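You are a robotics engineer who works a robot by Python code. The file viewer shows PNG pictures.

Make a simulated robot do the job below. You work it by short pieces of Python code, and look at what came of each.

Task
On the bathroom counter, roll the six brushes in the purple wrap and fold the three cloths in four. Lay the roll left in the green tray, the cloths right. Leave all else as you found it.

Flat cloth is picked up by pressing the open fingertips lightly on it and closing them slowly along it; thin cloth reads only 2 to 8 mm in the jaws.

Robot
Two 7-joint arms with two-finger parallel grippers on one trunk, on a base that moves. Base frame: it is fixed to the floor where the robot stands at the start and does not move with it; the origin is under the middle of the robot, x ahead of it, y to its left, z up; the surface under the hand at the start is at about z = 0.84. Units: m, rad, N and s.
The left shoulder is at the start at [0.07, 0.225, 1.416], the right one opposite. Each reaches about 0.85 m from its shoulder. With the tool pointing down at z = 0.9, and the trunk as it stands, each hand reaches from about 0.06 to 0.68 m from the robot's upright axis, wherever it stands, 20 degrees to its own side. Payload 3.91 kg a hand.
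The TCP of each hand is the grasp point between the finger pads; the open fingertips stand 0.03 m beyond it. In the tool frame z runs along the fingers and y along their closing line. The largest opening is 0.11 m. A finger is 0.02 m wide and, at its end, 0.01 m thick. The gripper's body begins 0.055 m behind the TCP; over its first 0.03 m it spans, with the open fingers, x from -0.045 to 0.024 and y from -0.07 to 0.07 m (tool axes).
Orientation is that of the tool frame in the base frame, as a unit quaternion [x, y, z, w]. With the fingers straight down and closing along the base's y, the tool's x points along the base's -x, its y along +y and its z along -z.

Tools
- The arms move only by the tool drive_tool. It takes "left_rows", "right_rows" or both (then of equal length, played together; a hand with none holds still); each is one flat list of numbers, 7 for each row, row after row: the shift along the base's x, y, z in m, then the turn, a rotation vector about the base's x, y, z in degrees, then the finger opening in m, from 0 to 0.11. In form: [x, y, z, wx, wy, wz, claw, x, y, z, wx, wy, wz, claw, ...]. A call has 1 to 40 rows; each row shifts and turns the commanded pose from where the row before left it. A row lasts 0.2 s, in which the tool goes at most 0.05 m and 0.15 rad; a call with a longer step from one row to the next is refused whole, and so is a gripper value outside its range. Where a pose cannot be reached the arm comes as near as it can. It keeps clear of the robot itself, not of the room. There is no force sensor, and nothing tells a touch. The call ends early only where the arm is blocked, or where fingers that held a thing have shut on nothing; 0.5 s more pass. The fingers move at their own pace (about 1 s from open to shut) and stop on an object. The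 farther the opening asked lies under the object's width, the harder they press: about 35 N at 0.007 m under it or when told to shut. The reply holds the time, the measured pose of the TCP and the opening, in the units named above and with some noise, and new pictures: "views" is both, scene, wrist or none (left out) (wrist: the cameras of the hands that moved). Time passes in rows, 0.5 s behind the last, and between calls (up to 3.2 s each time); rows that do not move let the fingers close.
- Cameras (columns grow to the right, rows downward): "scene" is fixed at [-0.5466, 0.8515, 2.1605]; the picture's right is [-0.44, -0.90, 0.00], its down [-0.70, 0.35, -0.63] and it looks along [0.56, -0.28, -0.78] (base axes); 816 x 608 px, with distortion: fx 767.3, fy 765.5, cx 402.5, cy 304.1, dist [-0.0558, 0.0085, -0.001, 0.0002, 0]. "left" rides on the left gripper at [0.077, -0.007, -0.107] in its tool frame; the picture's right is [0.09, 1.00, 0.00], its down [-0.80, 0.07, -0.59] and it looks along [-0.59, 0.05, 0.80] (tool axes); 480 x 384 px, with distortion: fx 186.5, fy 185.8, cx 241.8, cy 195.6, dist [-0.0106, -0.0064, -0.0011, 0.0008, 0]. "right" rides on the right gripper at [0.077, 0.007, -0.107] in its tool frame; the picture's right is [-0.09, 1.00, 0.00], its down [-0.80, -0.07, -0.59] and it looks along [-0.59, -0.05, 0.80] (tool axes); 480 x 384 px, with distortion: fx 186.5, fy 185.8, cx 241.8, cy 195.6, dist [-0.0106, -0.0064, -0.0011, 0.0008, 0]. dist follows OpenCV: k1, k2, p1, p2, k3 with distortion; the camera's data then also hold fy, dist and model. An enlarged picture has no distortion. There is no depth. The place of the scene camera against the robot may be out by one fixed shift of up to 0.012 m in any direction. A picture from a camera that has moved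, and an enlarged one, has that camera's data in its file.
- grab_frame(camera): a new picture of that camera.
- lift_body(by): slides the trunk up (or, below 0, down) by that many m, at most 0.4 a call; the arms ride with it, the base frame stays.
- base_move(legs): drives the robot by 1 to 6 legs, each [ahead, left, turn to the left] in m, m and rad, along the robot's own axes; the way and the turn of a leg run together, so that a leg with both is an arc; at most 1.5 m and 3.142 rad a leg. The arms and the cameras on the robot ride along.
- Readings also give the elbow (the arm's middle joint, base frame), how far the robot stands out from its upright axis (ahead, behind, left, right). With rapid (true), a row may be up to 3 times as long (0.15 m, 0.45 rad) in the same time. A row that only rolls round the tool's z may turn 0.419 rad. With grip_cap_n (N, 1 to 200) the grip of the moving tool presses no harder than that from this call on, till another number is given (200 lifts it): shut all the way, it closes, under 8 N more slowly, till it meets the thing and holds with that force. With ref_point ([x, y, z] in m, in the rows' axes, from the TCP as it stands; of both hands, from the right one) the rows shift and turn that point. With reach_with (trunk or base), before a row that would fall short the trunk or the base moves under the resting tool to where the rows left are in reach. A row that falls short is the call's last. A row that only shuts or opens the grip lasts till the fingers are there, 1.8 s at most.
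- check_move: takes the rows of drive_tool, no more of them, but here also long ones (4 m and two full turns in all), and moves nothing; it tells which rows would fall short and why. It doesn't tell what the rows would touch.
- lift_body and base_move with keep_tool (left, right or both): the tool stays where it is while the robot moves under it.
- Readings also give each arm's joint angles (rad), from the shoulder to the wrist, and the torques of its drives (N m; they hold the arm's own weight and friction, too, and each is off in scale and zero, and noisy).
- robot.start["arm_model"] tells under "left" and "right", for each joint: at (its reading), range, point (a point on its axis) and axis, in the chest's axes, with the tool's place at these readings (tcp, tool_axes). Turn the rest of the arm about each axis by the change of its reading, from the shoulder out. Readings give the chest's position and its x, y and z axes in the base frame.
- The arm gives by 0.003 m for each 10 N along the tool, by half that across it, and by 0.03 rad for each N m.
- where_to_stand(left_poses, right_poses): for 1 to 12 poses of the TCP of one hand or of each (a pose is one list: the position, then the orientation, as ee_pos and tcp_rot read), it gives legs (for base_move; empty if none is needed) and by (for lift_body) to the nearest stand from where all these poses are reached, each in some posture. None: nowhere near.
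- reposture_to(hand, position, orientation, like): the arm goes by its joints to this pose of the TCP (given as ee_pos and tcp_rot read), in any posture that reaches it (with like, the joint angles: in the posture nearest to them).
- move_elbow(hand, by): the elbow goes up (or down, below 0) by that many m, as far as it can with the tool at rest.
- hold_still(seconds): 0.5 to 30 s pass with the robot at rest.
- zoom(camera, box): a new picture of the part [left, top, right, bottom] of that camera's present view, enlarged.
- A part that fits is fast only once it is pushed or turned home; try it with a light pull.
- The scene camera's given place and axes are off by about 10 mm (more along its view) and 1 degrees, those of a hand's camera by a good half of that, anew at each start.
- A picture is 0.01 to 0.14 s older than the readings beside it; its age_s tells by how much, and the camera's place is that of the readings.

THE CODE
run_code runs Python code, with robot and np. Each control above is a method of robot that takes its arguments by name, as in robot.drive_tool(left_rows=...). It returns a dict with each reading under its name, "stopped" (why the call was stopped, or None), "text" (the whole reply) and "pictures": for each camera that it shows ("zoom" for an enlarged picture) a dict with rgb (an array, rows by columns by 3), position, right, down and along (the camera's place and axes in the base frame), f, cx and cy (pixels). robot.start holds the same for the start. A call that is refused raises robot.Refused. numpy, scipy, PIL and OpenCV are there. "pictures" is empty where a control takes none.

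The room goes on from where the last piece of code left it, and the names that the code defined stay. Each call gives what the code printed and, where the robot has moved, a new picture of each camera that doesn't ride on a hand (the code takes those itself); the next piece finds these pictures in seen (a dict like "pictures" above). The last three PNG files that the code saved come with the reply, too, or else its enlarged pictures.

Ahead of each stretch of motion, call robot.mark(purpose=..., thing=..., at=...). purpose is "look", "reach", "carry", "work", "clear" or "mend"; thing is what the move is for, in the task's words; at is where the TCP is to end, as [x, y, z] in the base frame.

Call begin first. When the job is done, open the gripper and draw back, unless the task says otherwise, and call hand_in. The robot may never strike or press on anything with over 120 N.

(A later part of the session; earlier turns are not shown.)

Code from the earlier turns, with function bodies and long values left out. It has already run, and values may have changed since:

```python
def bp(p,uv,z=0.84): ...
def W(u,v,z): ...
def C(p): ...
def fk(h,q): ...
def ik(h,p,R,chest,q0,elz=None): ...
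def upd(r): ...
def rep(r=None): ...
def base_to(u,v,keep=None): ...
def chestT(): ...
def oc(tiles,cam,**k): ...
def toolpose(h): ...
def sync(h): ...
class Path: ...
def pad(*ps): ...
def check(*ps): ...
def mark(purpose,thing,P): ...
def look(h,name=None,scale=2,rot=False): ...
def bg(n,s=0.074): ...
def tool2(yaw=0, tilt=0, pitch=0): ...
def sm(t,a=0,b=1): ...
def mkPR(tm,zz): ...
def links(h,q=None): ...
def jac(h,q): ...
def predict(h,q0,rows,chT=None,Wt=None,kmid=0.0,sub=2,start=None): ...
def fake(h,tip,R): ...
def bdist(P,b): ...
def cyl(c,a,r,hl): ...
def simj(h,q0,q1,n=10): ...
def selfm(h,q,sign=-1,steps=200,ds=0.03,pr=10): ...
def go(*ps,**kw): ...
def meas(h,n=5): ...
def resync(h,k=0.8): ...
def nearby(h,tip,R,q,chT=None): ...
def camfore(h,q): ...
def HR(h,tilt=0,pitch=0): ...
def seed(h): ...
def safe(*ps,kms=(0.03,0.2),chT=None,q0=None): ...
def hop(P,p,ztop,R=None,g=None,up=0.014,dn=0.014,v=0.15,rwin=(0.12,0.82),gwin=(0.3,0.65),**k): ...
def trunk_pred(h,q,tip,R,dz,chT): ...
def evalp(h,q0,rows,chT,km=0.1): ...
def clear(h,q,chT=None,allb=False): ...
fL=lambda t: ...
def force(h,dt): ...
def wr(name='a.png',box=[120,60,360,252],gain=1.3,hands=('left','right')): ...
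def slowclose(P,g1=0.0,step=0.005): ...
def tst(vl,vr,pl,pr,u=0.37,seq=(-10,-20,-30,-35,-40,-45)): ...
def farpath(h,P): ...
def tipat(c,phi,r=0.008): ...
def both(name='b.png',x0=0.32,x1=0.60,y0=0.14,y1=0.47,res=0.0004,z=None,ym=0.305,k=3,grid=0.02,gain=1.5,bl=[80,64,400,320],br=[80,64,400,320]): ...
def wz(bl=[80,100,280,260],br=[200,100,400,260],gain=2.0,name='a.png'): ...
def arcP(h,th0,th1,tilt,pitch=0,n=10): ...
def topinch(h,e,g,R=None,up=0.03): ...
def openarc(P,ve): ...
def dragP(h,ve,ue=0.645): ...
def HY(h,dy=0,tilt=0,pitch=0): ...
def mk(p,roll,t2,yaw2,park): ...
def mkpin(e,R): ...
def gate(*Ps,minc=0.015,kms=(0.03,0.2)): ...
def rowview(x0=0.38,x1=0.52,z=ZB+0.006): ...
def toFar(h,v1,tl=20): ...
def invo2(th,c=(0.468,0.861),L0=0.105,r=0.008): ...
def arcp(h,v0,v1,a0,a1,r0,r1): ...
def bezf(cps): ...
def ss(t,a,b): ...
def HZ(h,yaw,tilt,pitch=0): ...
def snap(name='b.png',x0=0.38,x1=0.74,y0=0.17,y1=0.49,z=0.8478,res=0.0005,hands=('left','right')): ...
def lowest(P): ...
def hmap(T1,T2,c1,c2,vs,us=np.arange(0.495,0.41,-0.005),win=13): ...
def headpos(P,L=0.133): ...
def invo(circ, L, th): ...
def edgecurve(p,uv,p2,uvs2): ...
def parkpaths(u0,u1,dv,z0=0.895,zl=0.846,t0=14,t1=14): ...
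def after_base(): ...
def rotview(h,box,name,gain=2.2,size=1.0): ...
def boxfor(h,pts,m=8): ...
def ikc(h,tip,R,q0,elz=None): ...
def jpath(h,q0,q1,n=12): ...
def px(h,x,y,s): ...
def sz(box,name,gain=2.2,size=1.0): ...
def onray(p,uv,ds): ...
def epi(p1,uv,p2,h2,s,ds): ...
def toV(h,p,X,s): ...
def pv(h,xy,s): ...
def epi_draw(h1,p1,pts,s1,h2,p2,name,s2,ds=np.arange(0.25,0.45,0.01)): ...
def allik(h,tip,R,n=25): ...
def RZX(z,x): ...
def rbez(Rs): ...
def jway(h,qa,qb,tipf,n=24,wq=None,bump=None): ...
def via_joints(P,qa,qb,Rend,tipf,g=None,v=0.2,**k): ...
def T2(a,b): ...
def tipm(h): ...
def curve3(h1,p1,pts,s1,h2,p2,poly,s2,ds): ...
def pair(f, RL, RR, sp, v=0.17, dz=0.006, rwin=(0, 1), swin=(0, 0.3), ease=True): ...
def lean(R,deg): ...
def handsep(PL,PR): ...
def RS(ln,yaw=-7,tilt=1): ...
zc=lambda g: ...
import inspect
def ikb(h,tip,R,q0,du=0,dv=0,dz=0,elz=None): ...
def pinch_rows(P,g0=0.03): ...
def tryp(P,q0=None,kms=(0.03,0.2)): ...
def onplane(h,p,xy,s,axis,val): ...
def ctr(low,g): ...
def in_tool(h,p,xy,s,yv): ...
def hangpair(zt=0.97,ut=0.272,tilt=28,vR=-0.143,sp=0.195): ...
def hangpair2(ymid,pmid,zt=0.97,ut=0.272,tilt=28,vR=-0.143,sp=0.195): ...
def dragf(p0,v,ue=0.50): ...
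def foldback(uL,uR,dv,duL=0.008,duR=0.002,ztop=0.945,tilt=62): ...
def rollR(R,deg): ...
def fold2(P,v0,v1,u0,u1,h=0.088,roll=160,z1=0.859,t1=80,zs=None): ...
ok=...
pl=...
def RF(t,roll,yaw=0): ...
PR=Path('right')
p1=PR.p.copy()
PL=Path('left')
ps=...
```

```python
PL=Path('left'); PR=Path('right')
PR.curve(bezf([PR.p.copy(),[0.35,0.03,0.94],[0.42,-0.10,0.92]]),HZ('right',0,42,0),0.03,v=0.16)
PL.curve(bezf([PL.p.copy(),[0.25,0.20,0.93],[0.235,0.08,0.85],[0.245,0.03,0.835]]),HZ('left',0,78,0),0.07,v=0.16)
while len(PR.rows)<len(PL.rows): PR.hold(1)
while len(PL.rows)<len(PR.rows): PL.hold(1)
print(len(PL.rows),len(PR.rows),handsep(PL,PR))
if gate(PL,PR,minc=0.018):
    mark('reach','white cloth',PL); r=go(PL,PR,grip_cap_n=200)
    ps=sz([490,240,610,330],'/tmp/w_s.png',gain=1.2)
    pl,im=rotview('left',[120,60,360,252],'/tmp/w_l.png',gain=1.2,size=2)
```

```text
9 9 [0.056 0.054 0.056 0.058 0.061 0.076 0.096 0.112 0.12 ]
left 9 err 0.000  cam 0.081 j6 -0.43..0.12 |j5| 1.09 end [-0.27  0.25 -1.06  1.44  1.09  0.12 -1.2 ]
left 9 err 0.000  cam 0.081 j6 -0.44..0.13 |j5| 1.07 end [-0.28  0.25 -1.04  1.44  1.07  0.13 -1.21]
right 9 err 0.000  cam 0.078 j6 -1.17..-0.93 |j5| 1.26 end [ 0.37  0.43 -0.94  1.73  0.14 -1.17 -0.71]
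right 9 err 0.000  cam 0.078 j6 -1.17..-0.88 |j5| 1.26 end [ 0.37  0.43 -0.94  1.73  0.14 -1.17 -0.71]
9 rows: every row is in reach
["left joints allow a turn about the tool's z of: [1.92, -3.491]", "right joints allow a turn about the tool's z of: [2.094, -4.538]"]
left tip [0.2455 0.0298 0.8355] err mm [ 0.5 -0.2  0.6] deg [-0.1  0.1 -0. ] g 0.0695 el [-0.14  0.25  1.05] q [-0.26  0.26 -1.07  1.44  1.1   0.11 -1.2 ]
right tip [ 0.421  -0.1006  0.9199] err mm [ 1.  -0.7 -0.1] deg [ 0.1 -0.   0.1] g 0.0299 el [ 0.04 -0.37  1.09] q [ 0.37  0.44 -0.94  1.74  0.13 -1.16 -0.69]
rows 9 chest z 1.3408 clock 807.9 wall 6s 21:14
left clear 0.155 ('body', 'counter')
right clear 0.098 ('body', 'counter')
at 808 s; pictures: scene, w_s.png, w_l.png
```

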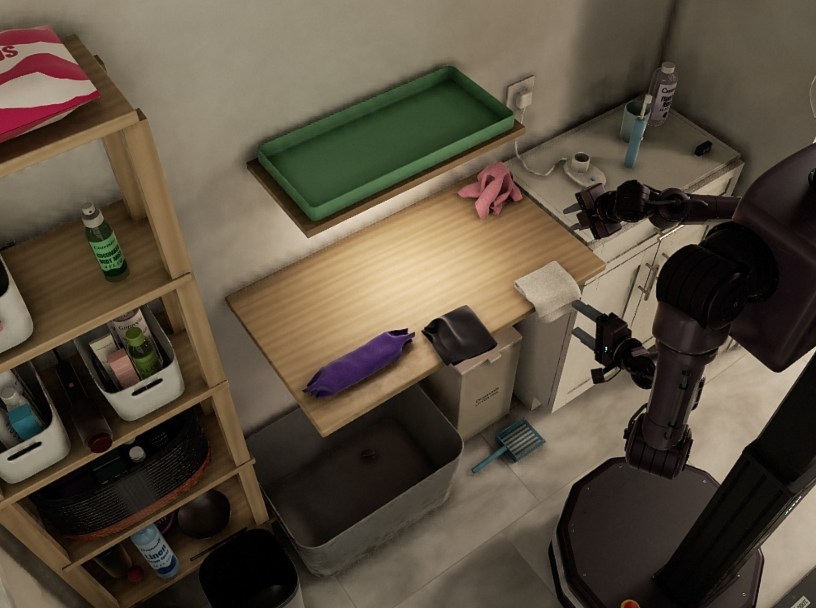

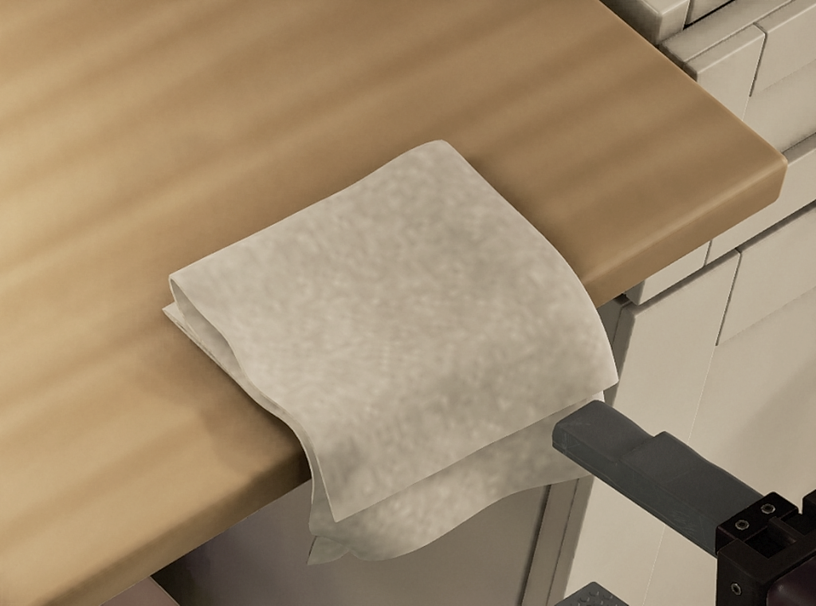

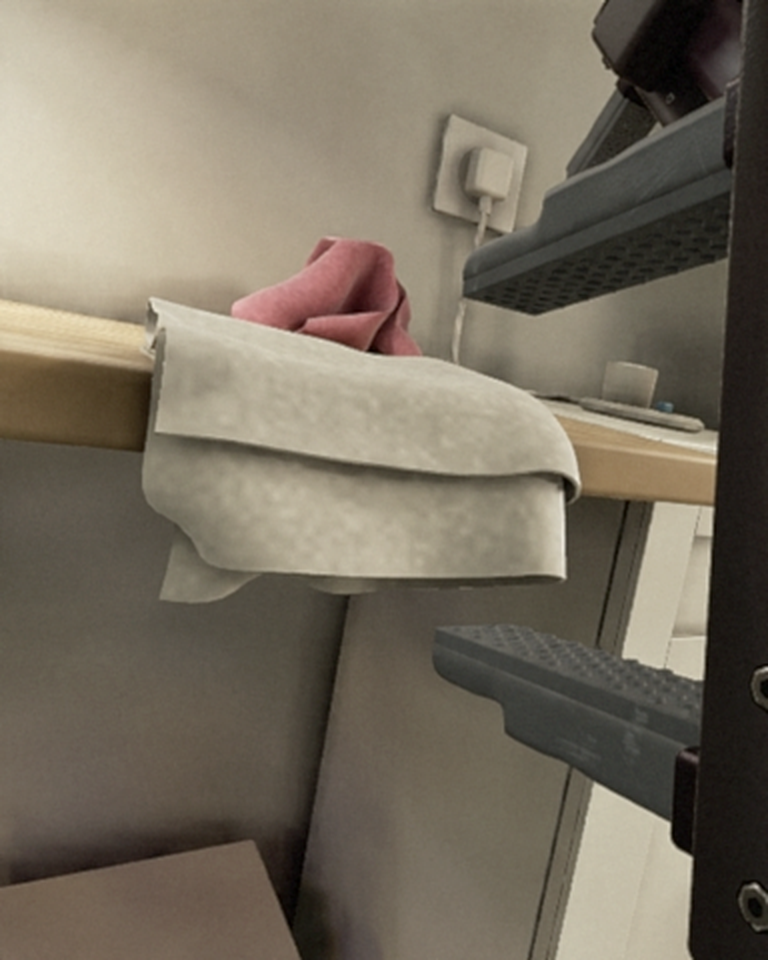

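```python
print('top corner',T2(('scene',ps,(337,520),1),('left',pl,(157,431),2)))
print('3rd corner',T2(('scene',ps,(308,564),1),('left',pl,(161,600),2)))
print('top fold end',T2(('scene',ps,(618,380),1),('left',pl,(578,496),2)))
print('spine L',T2(('scene',ps,(169,276),1),('left',pl,(151,298),2)))
print('centre',np.round(C(bp(ps,(443,141),0.85)),3),'lower spine',np.round(C(bp(ps,(162,310),0.841)),3))
for xy in [(230,572),(350,592),(400,578),(565,579)]: print(xy,[np.round(onplane('left',pl,xy,2,0,u),3) for u in (0.28,0.29,0.30)])
for xy in [(380,560),(440,538),(500,500)]: print(xy,[np.round(C(bp(ps,xy,z)),3) for z in (0.79,0.80)])
```

```text
top corner (array([0.2907372 , 0.08907547, 0.82761934]), np.float64(0.6))
3rd corner (array([0.30626379, 0.08088988, 0.78187945]), np.float64(0.7))
top fold end (array([ 0.28379827, -0.02924586,  0.82307855]), np.float64(2.4))
spine L (array([0.38663723, 0.08315321, 0.85659424]), np.float64(1.3))
centre [ 0.383 -0.036  0.85 ] lower spine [0.386 0.086 0.841]
(230, 572) [array([0.28 , 0.071, 0.798]), array([0.29 , 0.069, 0.795]), array([0.3  , 0.067, 0.792])]
(350, 592) [array([0.28 , 0.042, 0.793]), array([0.29 , 0.038, 0.79 ]), array([0.3  , 0.033, 0.786])]
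(400, 578) [array([0.28 , 0.029, 0.797]), array([0.29 , 0.024, 0.794]), array([0.3  , 0.019, 0.79 ])]
(565, 579) [array([ 0.28 , -0.027,  0.797]), array([ 0.29 , -0.035,  0.794]), array([ 0.3  , -0.043,  0.79 ])]
(380, 560) [array([0.289, 0.066, 0.79 ]), array([0.284, 0.072, 0.8  ])]
(440, 538) [array([0.284, 0.043, 0.79 ]), array([0.279, 0.049, 0.8  ])]
(500, 500) [array([0.285, 0.015, 0.79 ]), array([0.28 , 0.022, 0.8  ])]
at 808 s; pictures: none, as the robot has not moved
```

```python
PL=Path('left'); R1=HZ('left',0,81,0); yup=R1.apply([0,1,0]); yup=yup*np.sign(yup[2]); vg=0.026
PL.line(ctr([0.262,vg,0.768],0.105),R1,0.105,v=0.08,ease=(True,False))
PL.curve(bezf([PL.p.copy(),ctr([0.33,vg,0.762],0.105),ctr([0.342,vg,0.766],0.105),ctr([0.338,vg,0.779],0.105)]),v=0.08,ease=(False,False))
PL.curve(bezf([PL.p.copy(),ctr([0.318,vg,0.792],0.105),ctr([0.303,vg,0.795],0.105),ctr([0.303,vg,0.825],0.105)]),v=0.05,ease=(False,True))
gs=[0.085,0.066,0.048,0.033,0.022,0.016]
for i,g in enumerate(gs):
    t=(i+1)/len(gs); PL._add(ctr([0.303,vg,0.826+0.009*t],g+0.008*(1-t)),R1,g)
print([np.round(r_[0]-yup*r_[2]/2,3)[[0,2]].tolist() for r_ in PL.rows])
if gate(PL,minc=0.012):
    mark('reach','white cloth',PL); r=go(PL,grip_cap_n=200)
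    ps=sz([490,240,610,330],'/tmp/w_s.png',gain=1.2)
    pl,im=rotview('left',[140,80,340,240],'/tmp/w_l.png',gain=1.2,size=2)
```

```text
[[0.243, 0.792], [0.252, 0.781], [0.262, 0.768], [0.276, 0.767], [0.29, 0.766], [0.304, 0.765], [0.319, 0.765], [0.333, 0.768], [0.338, 0.779], [0.33, 0.784], [0.321, 0.789], [0.314, 0.795], [0.308, 0.803], [0.304, 0.812], [0.303, 0.821], [0.303, 0.825], [0.304, 0.831], [0.303, 0.832], [0.303, 0.832], [0.303, 0.833], [0.303, 0.834], [0.303, 0.835]]
left 22 err 0.000 coun 0.052(body,r9) cam 0.081 j6 0.04..0.19 |j5| 1.09 end [-0.16  0.2  -0.99  1.35  1.01  0.13 -1.18]
left 22 err 0.000 coun 0.052(body,r9) cam 0.081 j6 0.08..0.21 |j5| 1.08 end [-0.21  0.17 -0.92  1.36  0.95  0.17 -1.23]
22 rows: every row is in reach
["left joints allow a turn about the tool's z of: [2.094, -2.967]"]
left tip [0.3046 0.0254 0.8432] err mm [ 0.3 -0.6  0.4] deg [-0.1  0.1  0. ] g 0.0158 el [-0.11  0.24  1.04] q [-0.14  0.21 -1.03  1.35  1.04  0.1  -1.17]
rows 22 chest z 1.3404 clock 812.5 wall 13s 21:15
left clear 0.098 ('body', 'counter')
at 813 s; pictures: scene, w_s.png, w_l.png
```

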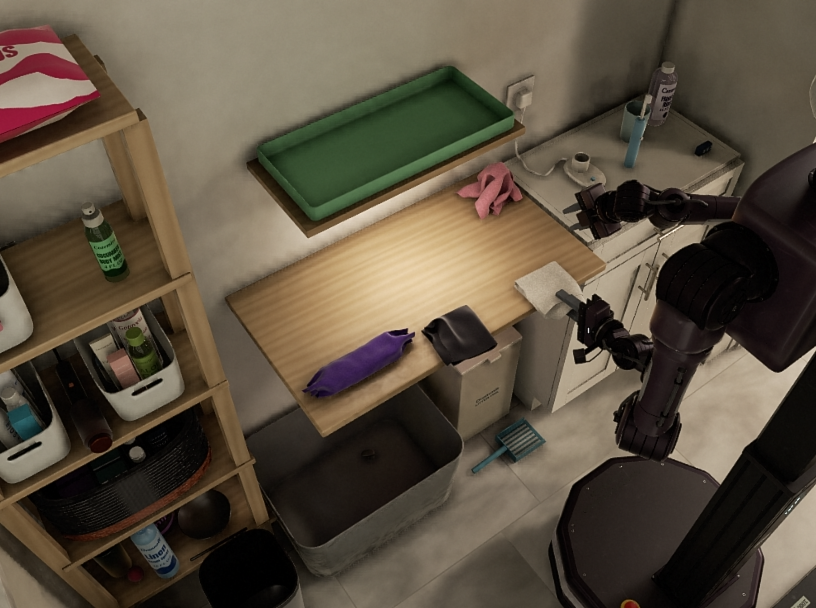

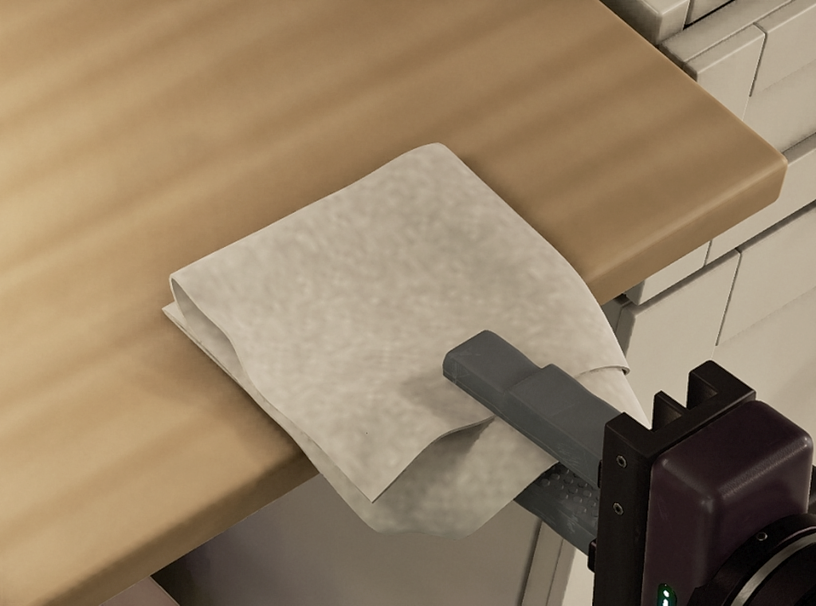

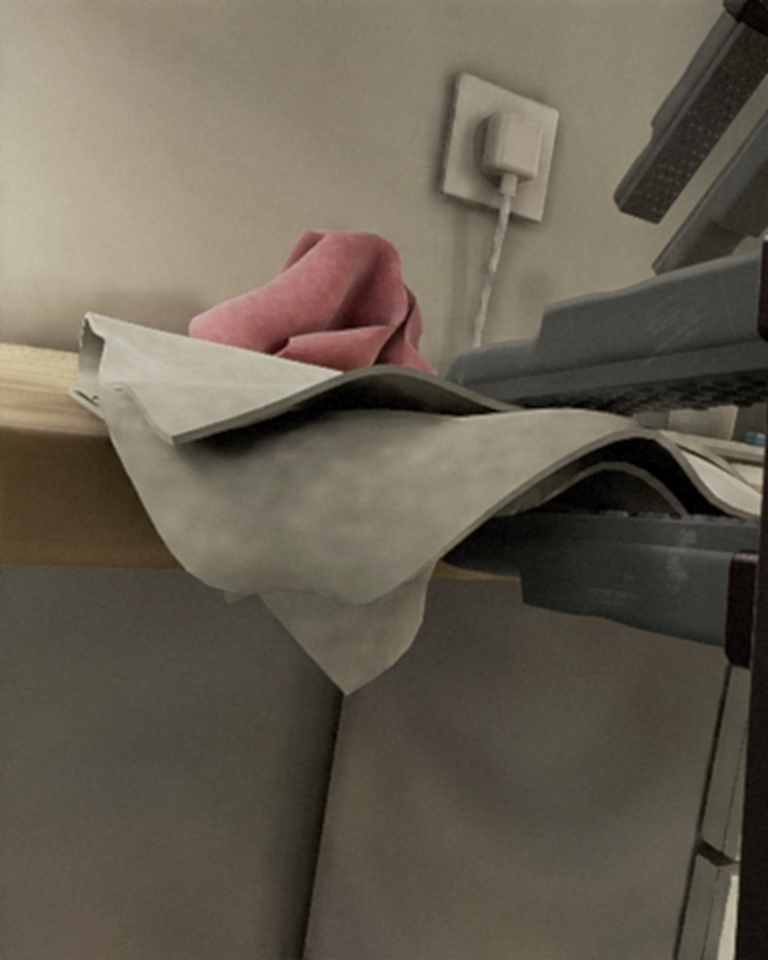

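```python
PL=Path('left'); PL.grip(0.0,1); r=go(PL,grip_cap_n=12)
PL=Path('left'); p0=PL.p.copy(); vs=0.274
PL.curve(bezf([p0,p0+[0,0,0.07],[0.35,0.08,0.96],[0.385,0.22,0.96],[0.385,vs,0.945]]),HZ('left',0,72,0),0.0,v=0.16,ease=(True,False))
PL.curve(bezf([PL.p.copy(),[0.383,vs,0.915],[0.345,vs,0.895],[0.335,vs,0.872]]),HZ('left',0,68,0),0.0,v=0.08,ease=(False,True))
if gate(PL,minc=0.015):
    mark('carry','white cloth',PL); r=go(PL)
    ps=sz([405,275,525,375],'/tmp/w_s.png',gain=1.6)
    pl,im=rotview('left',[120,60,360,252],'/tmp/w_l.png',gain=1.4,size=2)
```

```text
["left joints allow a turn about the tool's z of: [2.094, -2.967]"]
left tip [0.3045 0.026  0.8431] err mm [ 0.3 -0.1  0.3] deg [-0.   0.2  0.1] g 0.0042 el [-0.11  0.24  1.04] q [-0.14  0.21 -1.03  1.35  1.04  0.1  -1.17]
rows 1 chest z 1.3404 clock 813.8 wall 7s 21:16
left clear 0.097 ('body', 'counter')
left 18 err 0.000 coun 0.060(body,r13) cam 0.081 j6 -0.34..0.06 |j5| 1.04 end [-0.28  0.94 -0.72  1.76  0.65 -0.21 -0.74]
left 18 err 0.000 coun 0.060(body,r13) cam 0.081 j6 -0.34..0.07 |j5| 1.03 end [-0.29  0.93 -0.71  1.76  0.64 -0.21 -0.74]
18 rows: every row is in reach
["left joints allow a turn about the tool's z of: [2.443, -4.538]"]
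left tip [0.3354 0.2743 0.8726] err mm [0.4 0.2 0.6] deg [0.3 0.  0.1] g 0.0046 el [-0.11  0.43  1.16] q [-0.28  0.94 -0.72  1.77  0.66 -0.22 -0.76]
rows 18 chest z 1.3403 clock 818.4 wall 23s 21:16
left clear 0.086 ('body', 'counter')
at 819 s; pictures: scene, w_s.png, w_l.png
```

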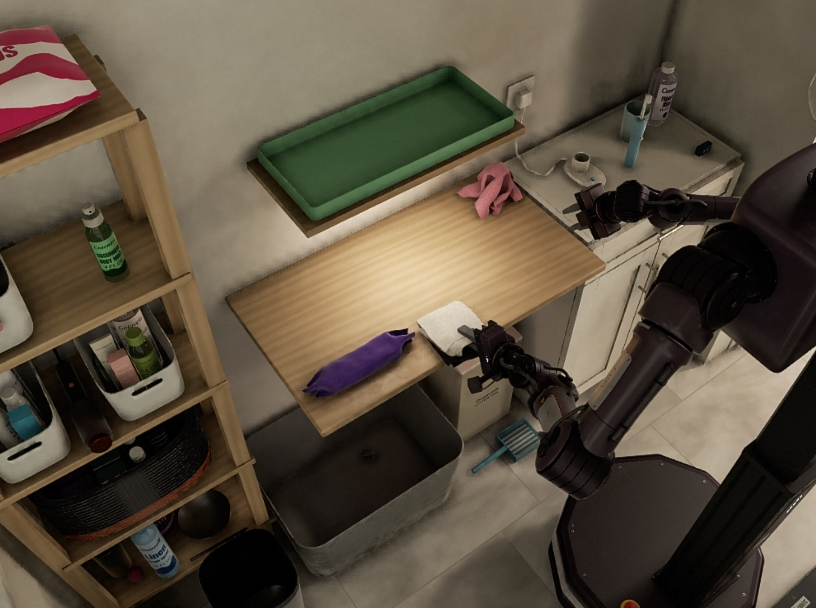

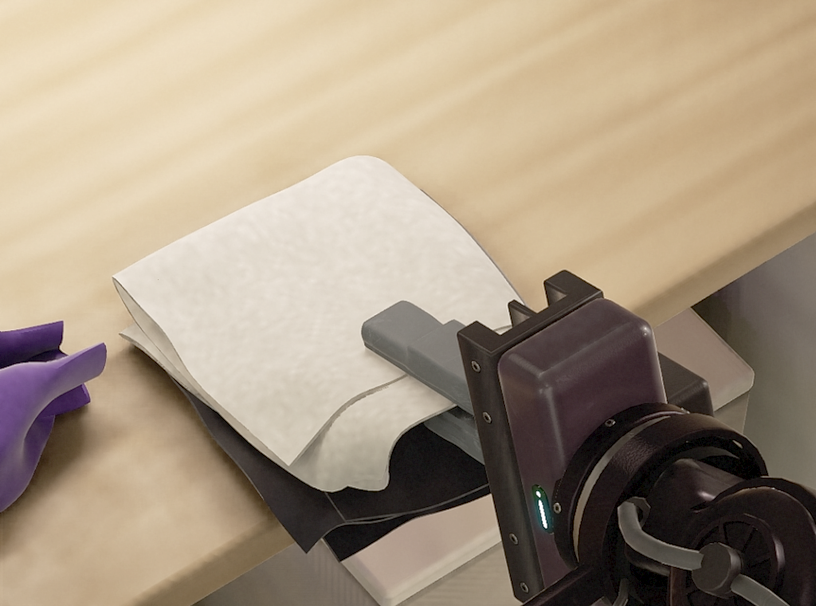

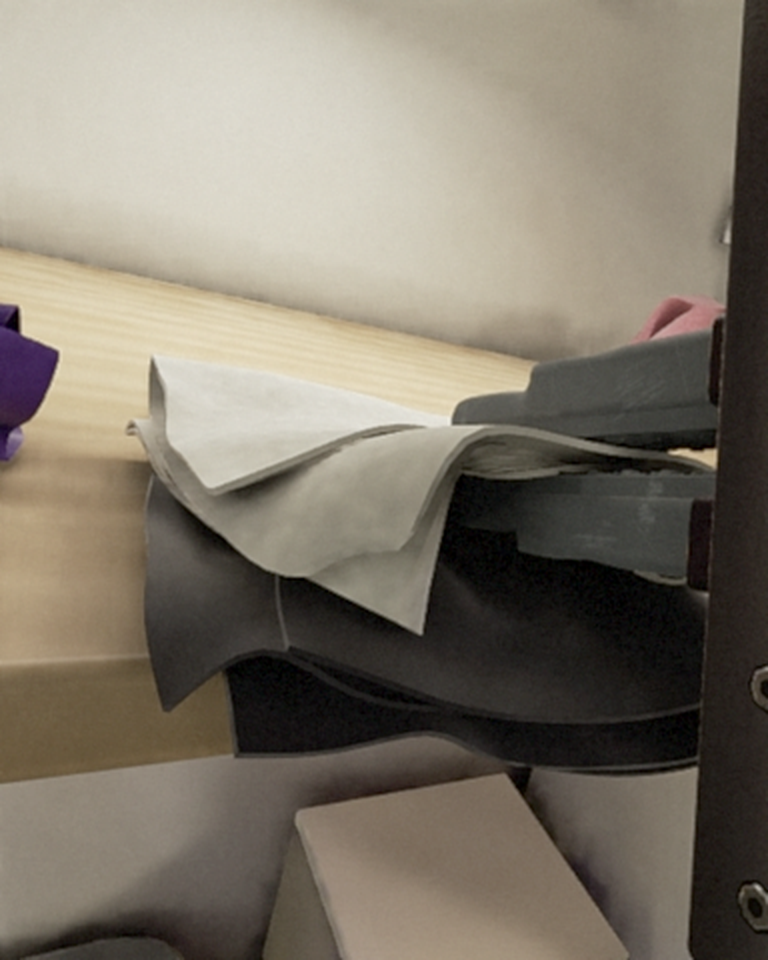

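```python
PL=Path('left'); p0=PL.p.copy()
PL.line([0.331,0.270,0.865],HZ('left',0,74,0),v=0.04,n=2)
PL.hold(1,0.016); PL.hold(2); p1=PL.p.copy()
PL.curve(bezf([p1,p1+[-0.03,-0.002,-0.004],p1+[-0.06,-0.004,-0.012],p1+[-0.085,-0.004,-0.006]]),HZ('left',0,76,0),0.022,v=0.1,ease=(True,False))
PL.curve(bezf([PL.p.copy(),[0.235,0.26,0.90],[0.27,0.2,0.94],[0.34,0.14,0.935]]),HZ('left',0,48,0),0.03,v=0.16,ease=(False,True))
if gate(PL,minc=0.015):
    mark('clear','white cloth',PL); r=go(PL,grip_cap_n=200)
    ps=sz([405,275,525,375],'/tmp/w_s.png',gain=1.6)
    pl,im=rotview('left',[60,20,420,308],'/tmp/w_l.png',gain=1.4,size=2)
    b=boxfor('right',[(0.58,0.03,0.84),(0.74,0.03,0.92),(0.58,-0.13,0.84),(0.74,-0.13,0.92)],m=2); print(b)
    pr,im=rotview('right',b,'/tmp/p_r.png',gain=1.4,size=2)
```

```text
left 18 err 0.000  cam 0.081 j6 -0.96..0.07 |j5| 0.95 end [-0.1   0.75 -0.69  2.11  0.37 -0.96 -0.92]
left 18 err 0.000  cam 0.081 j6 -0.97..0.08 |j5| 0.93 end [-0.07  0.78 -0.73  2.11  0.37 -0.97 -0.87]
18 rows: every row is in reach
["left joints allow a turn about the tool's z of: [3.84, -2.269]"]
left tip [0.34   0.1397 0.9354] err mm [ 0.1 -0.4  0.4] deg [0.1 0.1 0.1] g 0.0301 el [-0.08  0.39  1.11] q [-0.1   0.75 -0.71  2.12  0.42 -0.97 -0.95]
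rows 18 chest z 1.3399 clock 827.4 wall 29s 21:17
left clear 0.134 ('body', 'counter')
[103, 101, 217, 192]
at 827 s; pictures: scene, w_s.png, w_l.png, p_r.png
```

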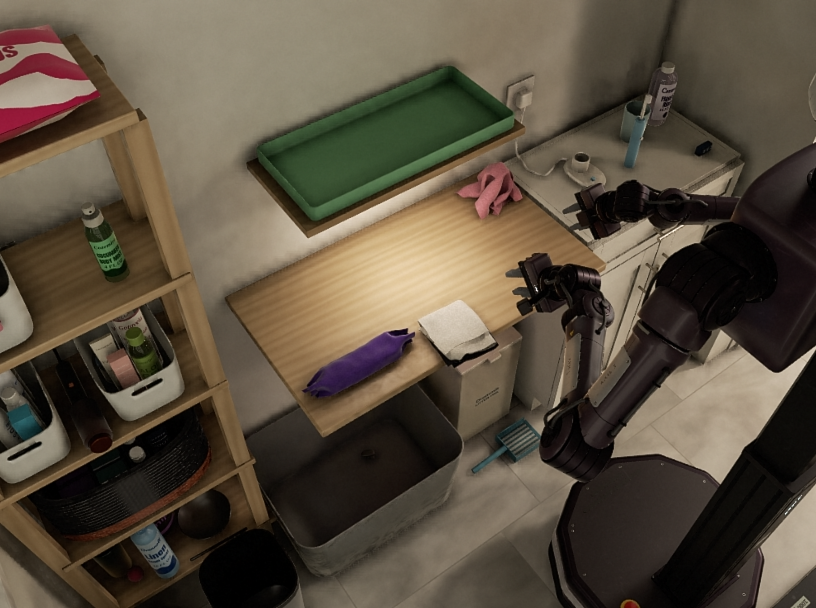

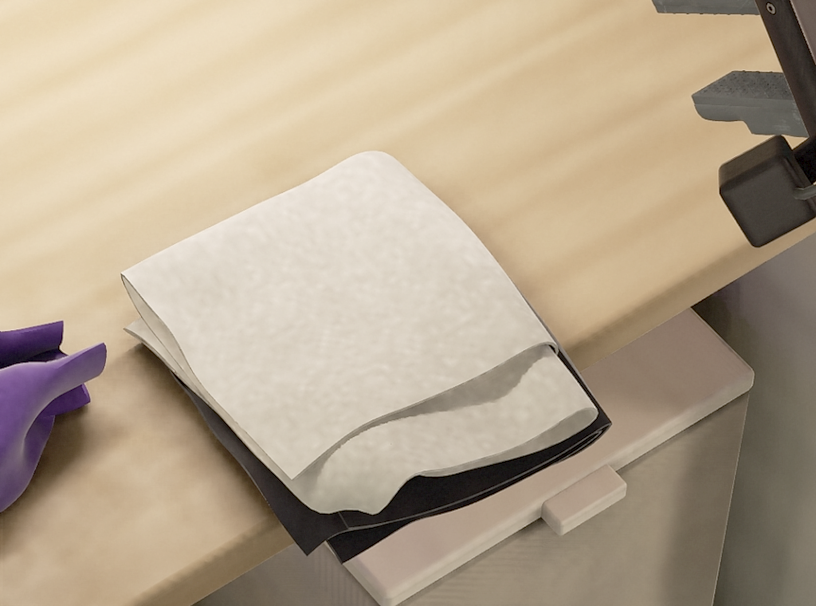

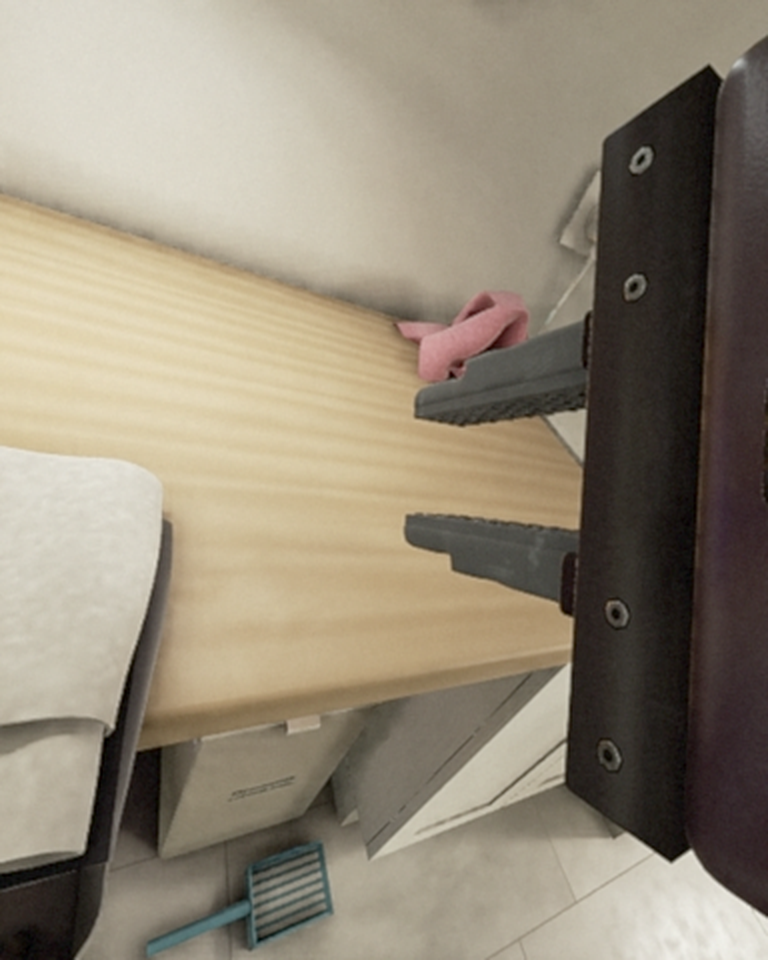

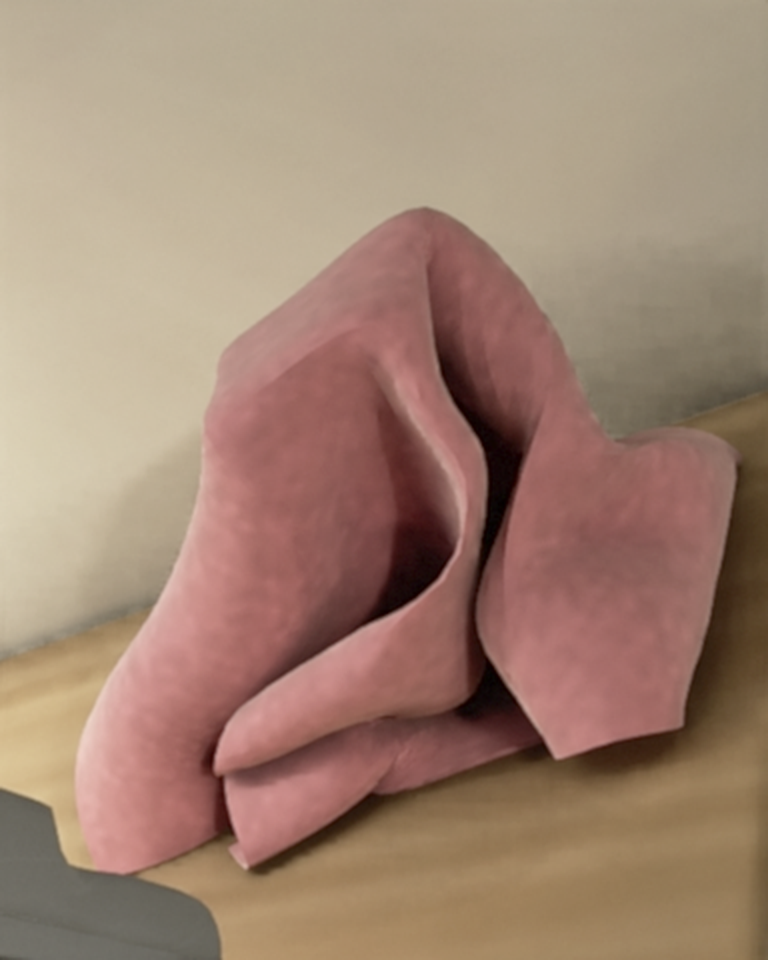

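```python
robot.mark(purpose='reach',thing='pink cloth',at=[float(x) for x in W(0.46,0.125,0.955)])
r=base_to(-0.005,-0.05); print(r['stopped']); after_base(); rep()
ps=sz([450,155,530,222],'/tmp/p_s.png',gain=1.3)
b=boxfor('right',[(0.59,0.03,0.84),(0.74,0.03,0.9),(0.59,-0.13,0.84),(0.74,-0.13,0.9)],m=2); print(b)
pr,im=rotview('right',b,'/tmp/p_r.png',gain=1.5,size=2)
b=boxfor('left',[(0.59,0.03,0.84),(0.74,0.04,0.9),(0.59,-0.13,0.84),(0.74,-0.13,0.92)],m=2); print(b)
pl,im=rotview('left',b,'/tmp/p_l.png',gain=1.4,size=2)
```

```text
None
left p [0.4642 0.1231 0.9561] z [ 0.742  0.002 -0.671] y [0.67 0.   0.74] g 0.0301 el [0.065 0.369 1.111] q [-0.1   0.75 -0.7   2.12  0.41 -0.97 -0.95]
right p [ 0.5469 -0.1163  0.9426] z [ 0.67   0.003 -0.743] y [-0.74  0.   -0.67] g 0.0299 el [ 0.18  -0.389  1.085] q [ 0.37  0.44 -0.94  1.74  0.13 -1.17 -0.69]
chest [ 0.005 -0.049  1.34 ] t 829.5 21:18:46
[150, 123, 281, 228]
[219, 165, 319, 245]
at 829 s; pictures: scene, p_s.png, p_r.png, p_l.png
```

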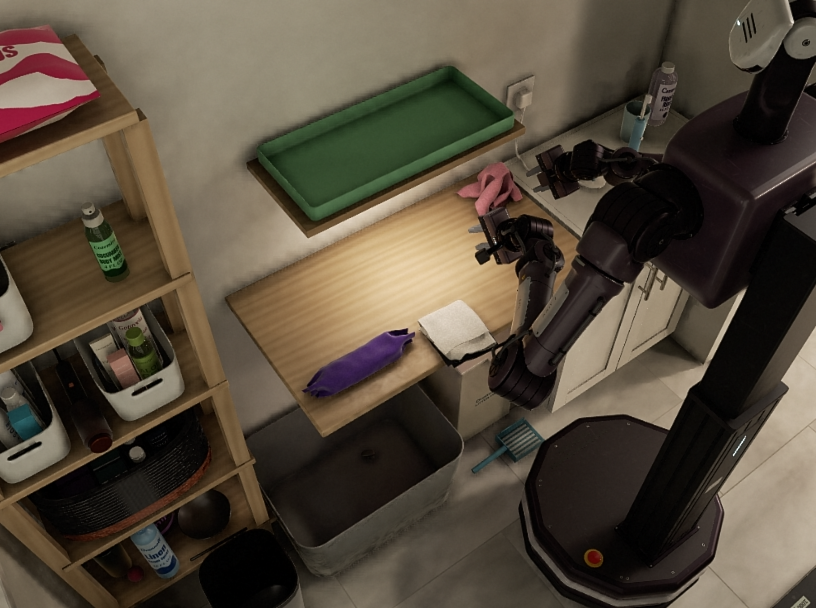

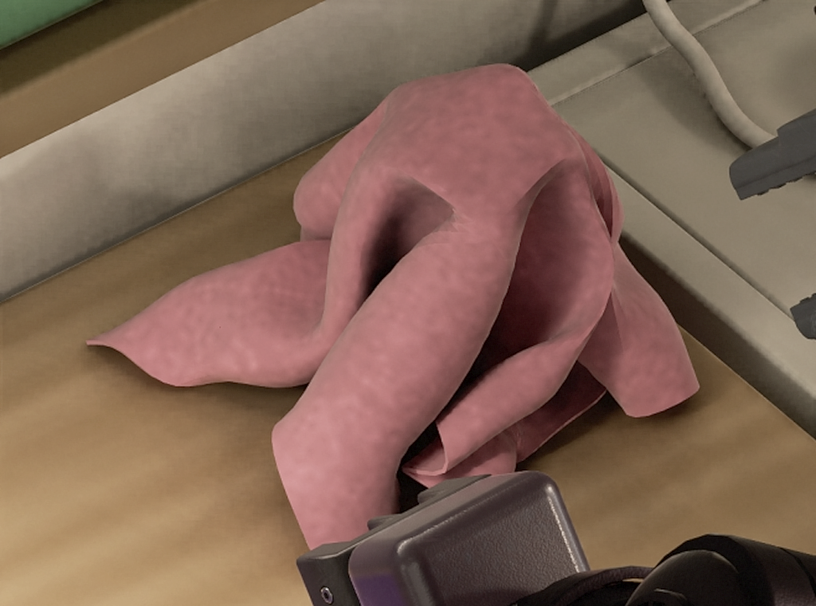

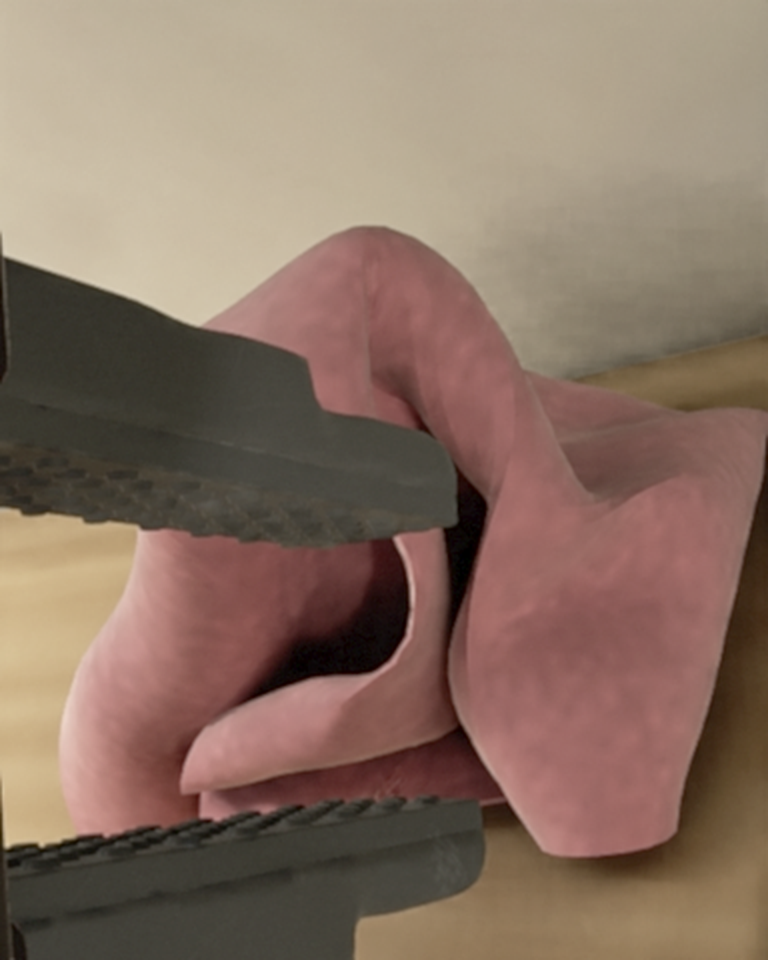

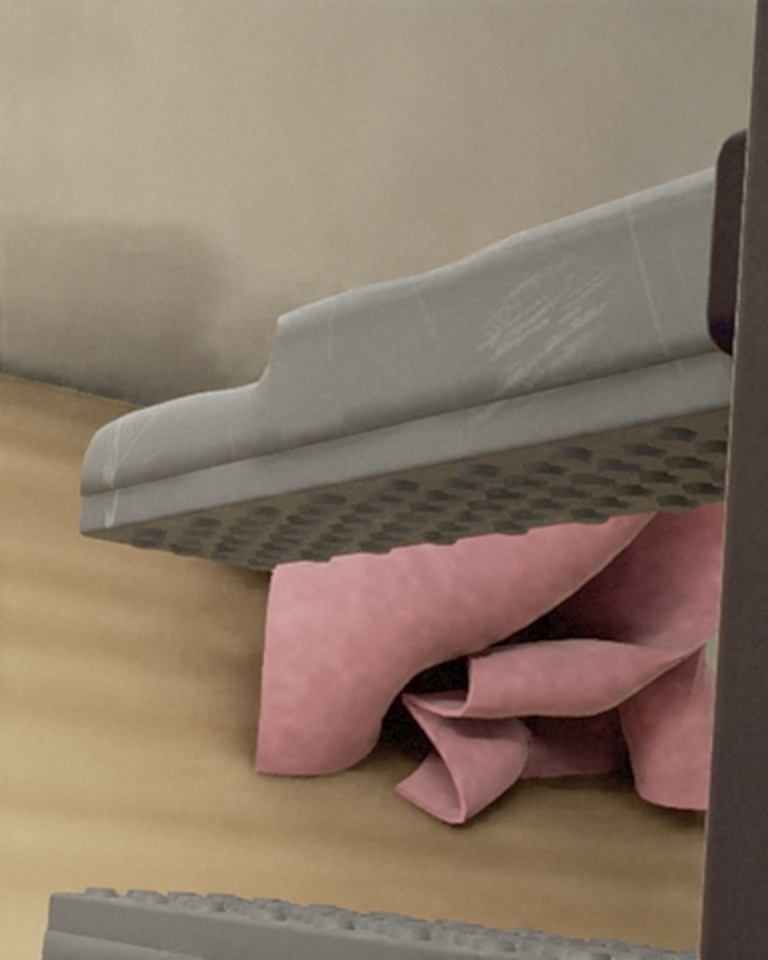

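```python
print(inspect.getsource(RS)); print(np.round(RS(0,0,30).as_matrix(),2))
for xy in [(87,342),(175,385),(185,278),(110,347),(300,385)]: print(xy,[np.round(C(bp(ps,xy,z)),3) for z in (0.841,0.85,0.86)])
print('T',T2(('scene',ps,(403,468),1),('left',pl,(403,695),2)))
for xy in [(397,790),(460,822),(256,772),(350,770)]: print(xy,np.round(C(bp(pl,pv('left',xy,2),0.841)),3))
for R_,n in [(HZ('left',-75,45,0),'flat'),(RS(0,0,30),'RS'),(rollR(RS(0,0,30),180),'RS180')]:
    PL=Path('left'); PL.curve(bezf([PL.p.copy(),[0.58,0.10,0.89],[0.68,0.065,0.872]]),R_,0.03,v=0.15); print(n,len(PL.rows)); tryp(PL)
```

```text
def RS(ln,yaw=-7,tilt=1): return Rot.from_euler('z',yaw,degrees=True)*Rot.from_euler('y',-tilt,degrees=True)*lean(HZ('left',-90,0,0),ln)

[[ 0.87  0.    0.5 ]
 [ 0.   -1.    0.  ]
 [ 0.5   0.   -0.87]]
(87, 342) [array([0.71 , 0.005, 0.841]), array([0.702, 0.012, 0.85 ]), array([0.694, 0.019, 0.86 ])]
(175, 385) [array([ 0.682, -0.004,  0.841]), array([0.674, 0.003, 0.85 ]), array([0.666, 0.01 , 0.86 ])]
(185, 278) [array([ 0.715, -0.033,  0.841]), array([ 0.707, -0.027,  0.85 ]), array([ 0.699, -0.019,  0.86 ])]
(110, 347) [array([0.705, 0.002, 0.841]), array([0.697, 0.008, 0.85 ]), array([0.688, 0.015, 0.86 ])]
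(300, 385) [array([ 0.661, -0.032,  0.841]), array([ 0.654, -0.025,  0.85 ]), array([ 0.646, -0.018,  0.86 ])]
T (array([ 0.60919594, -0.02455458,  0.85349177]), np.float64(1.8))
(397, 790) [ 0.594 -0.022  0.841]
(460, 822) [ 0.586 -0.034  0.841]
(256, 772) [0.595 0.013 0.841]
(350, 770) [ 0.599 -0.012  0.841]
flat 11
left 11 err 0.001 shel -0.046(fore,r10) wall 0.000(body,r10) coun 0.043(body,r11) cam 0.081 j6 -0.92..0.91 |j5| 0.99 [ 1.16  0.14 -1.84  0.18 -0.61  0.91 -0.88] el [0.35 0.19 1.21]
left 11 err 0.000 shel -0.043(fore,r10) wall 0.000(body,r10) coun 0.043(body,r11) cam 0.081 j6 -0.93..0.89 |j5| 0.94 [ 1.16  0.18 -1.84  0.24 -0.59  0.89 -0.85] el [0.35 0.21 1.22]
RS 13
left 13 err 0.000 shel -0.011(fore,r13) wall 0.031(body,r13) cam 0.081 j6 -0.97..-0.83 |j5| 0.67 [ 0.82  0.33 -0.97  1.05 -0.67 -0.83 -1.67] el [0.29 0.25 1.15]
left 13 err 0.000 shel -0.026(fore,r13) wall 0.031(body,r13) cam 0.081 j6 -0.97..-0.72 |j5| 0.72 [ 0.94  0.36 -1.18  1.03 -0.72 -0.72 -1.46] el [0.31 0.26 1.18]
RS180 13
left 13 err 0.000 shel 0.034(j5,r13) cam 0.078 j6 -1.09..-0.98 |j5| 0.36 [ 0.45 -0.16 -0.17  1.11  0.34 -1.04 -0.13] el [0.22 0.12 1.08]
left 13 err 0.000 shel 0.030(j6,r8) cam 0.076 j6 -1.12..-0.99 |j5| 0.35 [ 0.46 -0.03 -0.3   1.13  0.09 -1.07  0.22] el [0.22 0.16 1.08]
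at 829 s; pictures: none, as the robot has not moved
```

```python
def RB(yaw,tilt,ln=0): return rollR(RS(ln,yaw,tilt),180)
PL=Path('left'); PR=Path('right')
PL.curve(bezf([PL.p.copy(),[0.58,0.10,0.885],[0.682,0.052,0.868]]),RB(10,30),0.032,v=0.15)
PR.line([0.50,-0.14,0.92],n=len(PL.rows))
print(len(PL.rows),len(PR.rows),handsep(PL,PR))
if gate(PL,PR,minc=0.018):
    mark('reach','pink cloth',PL); r=go(PL,PR,grip_cap_n=200)
    b=boxfor('left',[(0.65,0.03,0.84),(0.73,0.03,0.84),(0.65,-0.05,0.84),(0.73,-0.05,0.87)],m=4); print(b)
    pl,im=rotview('left',b,'/tmp/p_l.png',gain=1.6,size=2)
```

```text
14 14 [0.147 0.136 0.119 0.104 0.098 0.088 0.08  0.085 0.086 0.089 0.086 0.094 0.099 0.102]
left 14 err 0.000 shel 0.038(fore,r14) wall 0.046(body,r14) cam 0.078 j6 -1.08..-0.98 |j5| 0.54 end [ 0.5  -0.19 -0.26  1.    0.52 -1.   -0.03]
left 14 err 0.000 shel 0.036(j5,r14) wall 0.046(body,r14) cam 0.075 j6 -1.13..-0.98 |j5| 0.39 end [ 0.51 -0.06 -0.41  1.04  0.29 -1.08  0.32]
right 14 err 0.000  cam 0.075 j6 -1.20..-1.17 |j5| 0.23 end [ 0.35  0.65 -1.11  1.95  0.23 -1.2  -0.58]
right 14 err 0.000  cam 0.074 j6 -1.21..-1.17 |j5| 0.11 end [ 0.47  0.7  -1.19  1.96  0.05 -1.21 -0.33]
14 rows: every row is in reach
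["left joints allow a turn about the tool's z of: [5.934, 0.0]", "right joints allow a turn about the tool's z of: [2.618, -4.712]"]
left tip [0.682  0.0521 0.8675] err mm [-0.  -0.  -0.5] deg [ 0.1 -0.1  0.2] g 0.0301 el [0.23 0.12 1.09] q [ 0.49 -0.18 -0.29  1.02  0.52 -1.01 -0.  ]
right tip [ 0.5    -0.1409  0.92  ] err mm [ 0.1 -1.   0. ] deg [0.1 0.1 0. ] g 0.0299 el [ 0.16 -0.44  1.1 ] q [ 0.31  0.64 -1.09  1.96  0.29 -1.2  -0.66]
rows 14 chest z 1.3402 clock 833.2 wall 5s 21:19
left clear 0.038 ('j5', 'shelf')
right clear 0.098 ('body', 'counter')
[106, 95, 231, 196]
at 833 s; pictures: scene, p_l.png
```

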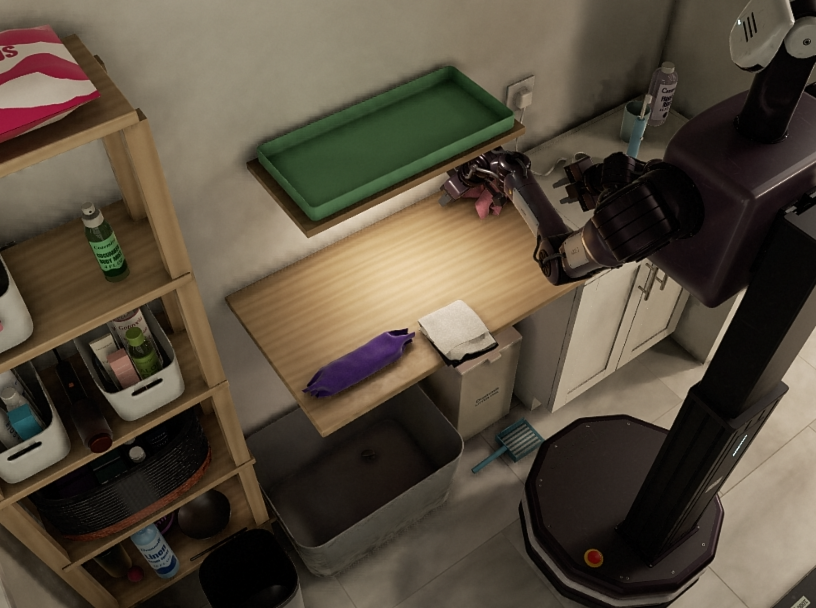

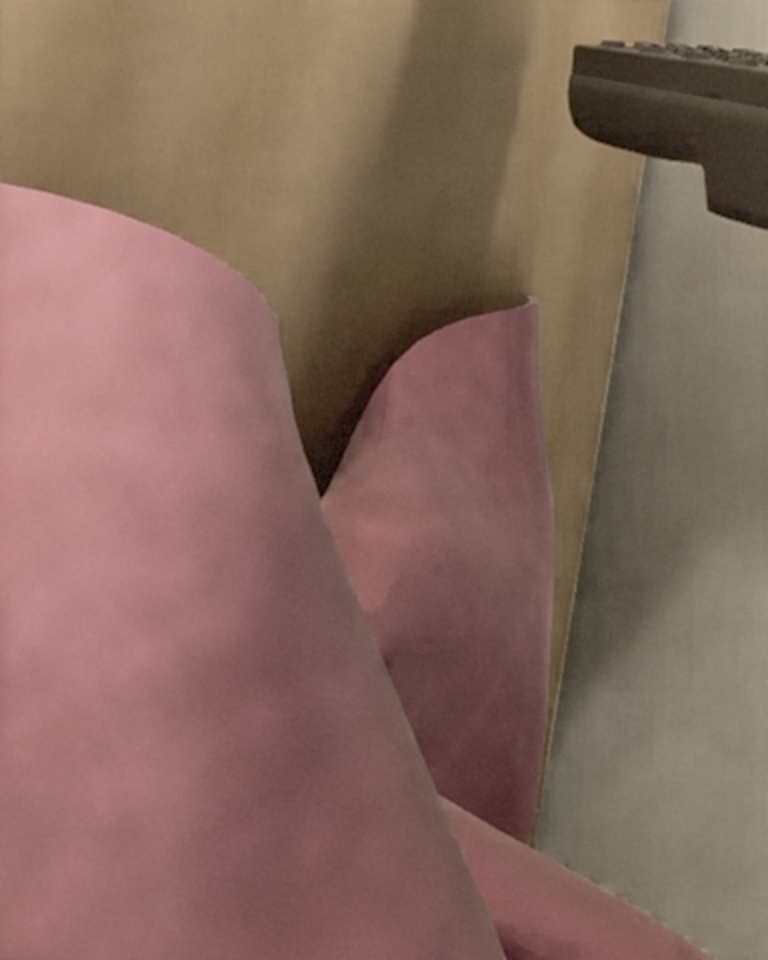

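```python
print('tip',T2(('scene',ps,(87,342),1),('left',pl,(533,297),2)))
print('bend',T2(('scene',ps,(175,385),1),('left',pl,(395,360),2)))
print('ridge',T2(('scene',ps,(185,278),1),('left',pl,(552,510),2)))
print('lobe2',T2(('scene',ps,(273,430),1),('left',pl,(277,318),2)))
pz,im=rotview('left',[175,112,215,144],'/tmp/p_l.png',gain=1.8,size=1.5)
pr,im=rotview('right',boxfor('right',[(0.59,0.03,0.84),(0.74,0.03,0.9),(0.59,-0.13,0.84),(0.74,-0.13,0.9)],m=2),'/tmp/p_r.png',gain=1.5,size=1.5)
```

```text
tip (array([0.71053789, 0.00494709, 0.84068108]), np.float64(0.7))
bend (array([ 0.68014821, -0.00240562,  0.84289672]), np.float64(0.2))
ridge (array([ 0.69985828, -0.01944276,  0.85677372]), np.float64(6.4))
lobe2 (array([0.62800025, 0.00619413, 0.87004565]), np.float64(0.2))
at 833 s; pictures: p_l.png, p_r.png
```

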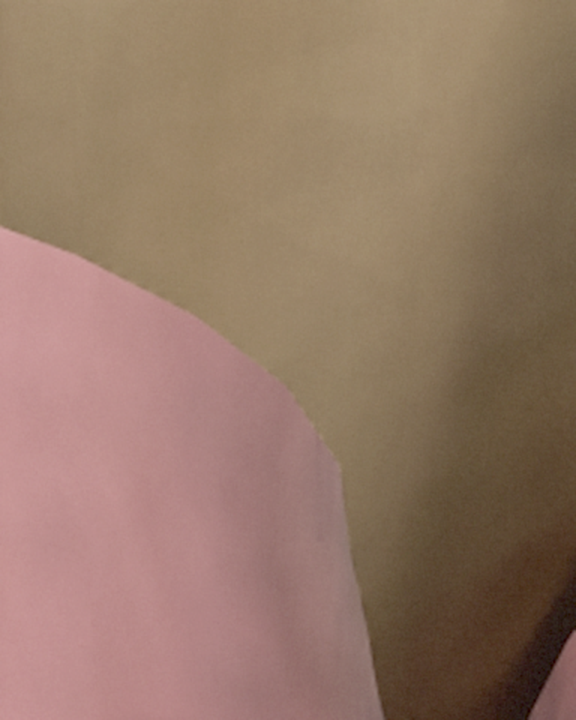

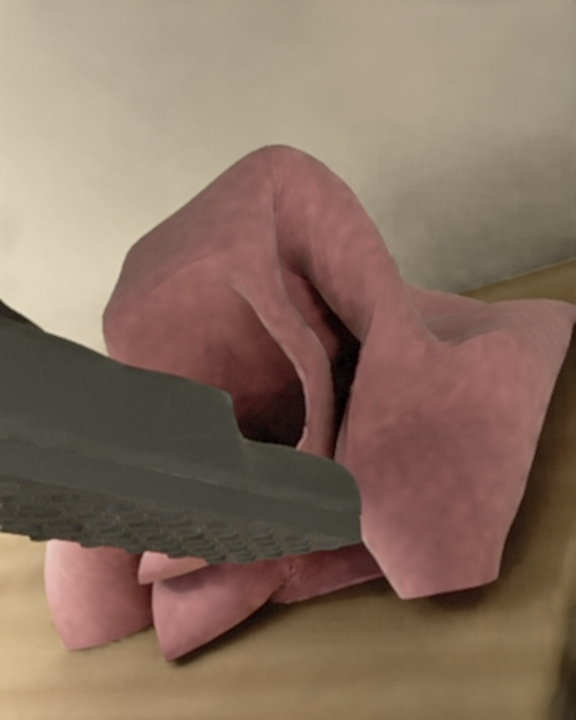

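```python
tg=np.array([0.7025,-0.0078,0.8425]); Rp=RB(14,24,-4.5)
PL=Path('left'); PL.curve(bezf([PL.p.copy(),tg+[-0.006,0.012,0.028],tg+[-0.004,0,0.02],tg]),Rp,0.03,v=0.07,rwin=(0,0.7))
PR=Path('right'); PR.hold(len(PL.rows)); print(handsep(PL,PR)); print('lowest',lowest(PL))
if gate(PL,minc=0.016):
    mark('reach','pink cloth',PL); r=go(PL,grip_cap_n=200)
    pl,im=rotview('left',[190,130,290,210],'/tmp/p_l.png',gain=1.8,size=2)
```

```text
[0.099 0.095 0.092 0.09  0.087 0.081 0.079]
lowest [24, 24, 23, 20, 14, 3, -3]
left 7 err 0.000 shel 0.020(fore,r5) wall 0.015(body,r7) cam 0.079 j6 -1.01..-0.90 |j5| 0.50 end [ 0.75 -0.29 -0.18  0.55  0.37 -0.9   0.2 ]
left 7 err 0.000 shel 0.023(fore,r5) wall 0.015(body,r7) cam 0.078 j6 -1.03..-0.94 |j5| 0.48 end [ 0.74 -0.24 -0.28  0.58  0.27 -0.94  0.36]
7 rows: every row is in reach
GATE CLOSED
at 833 s; pictures: scene
```

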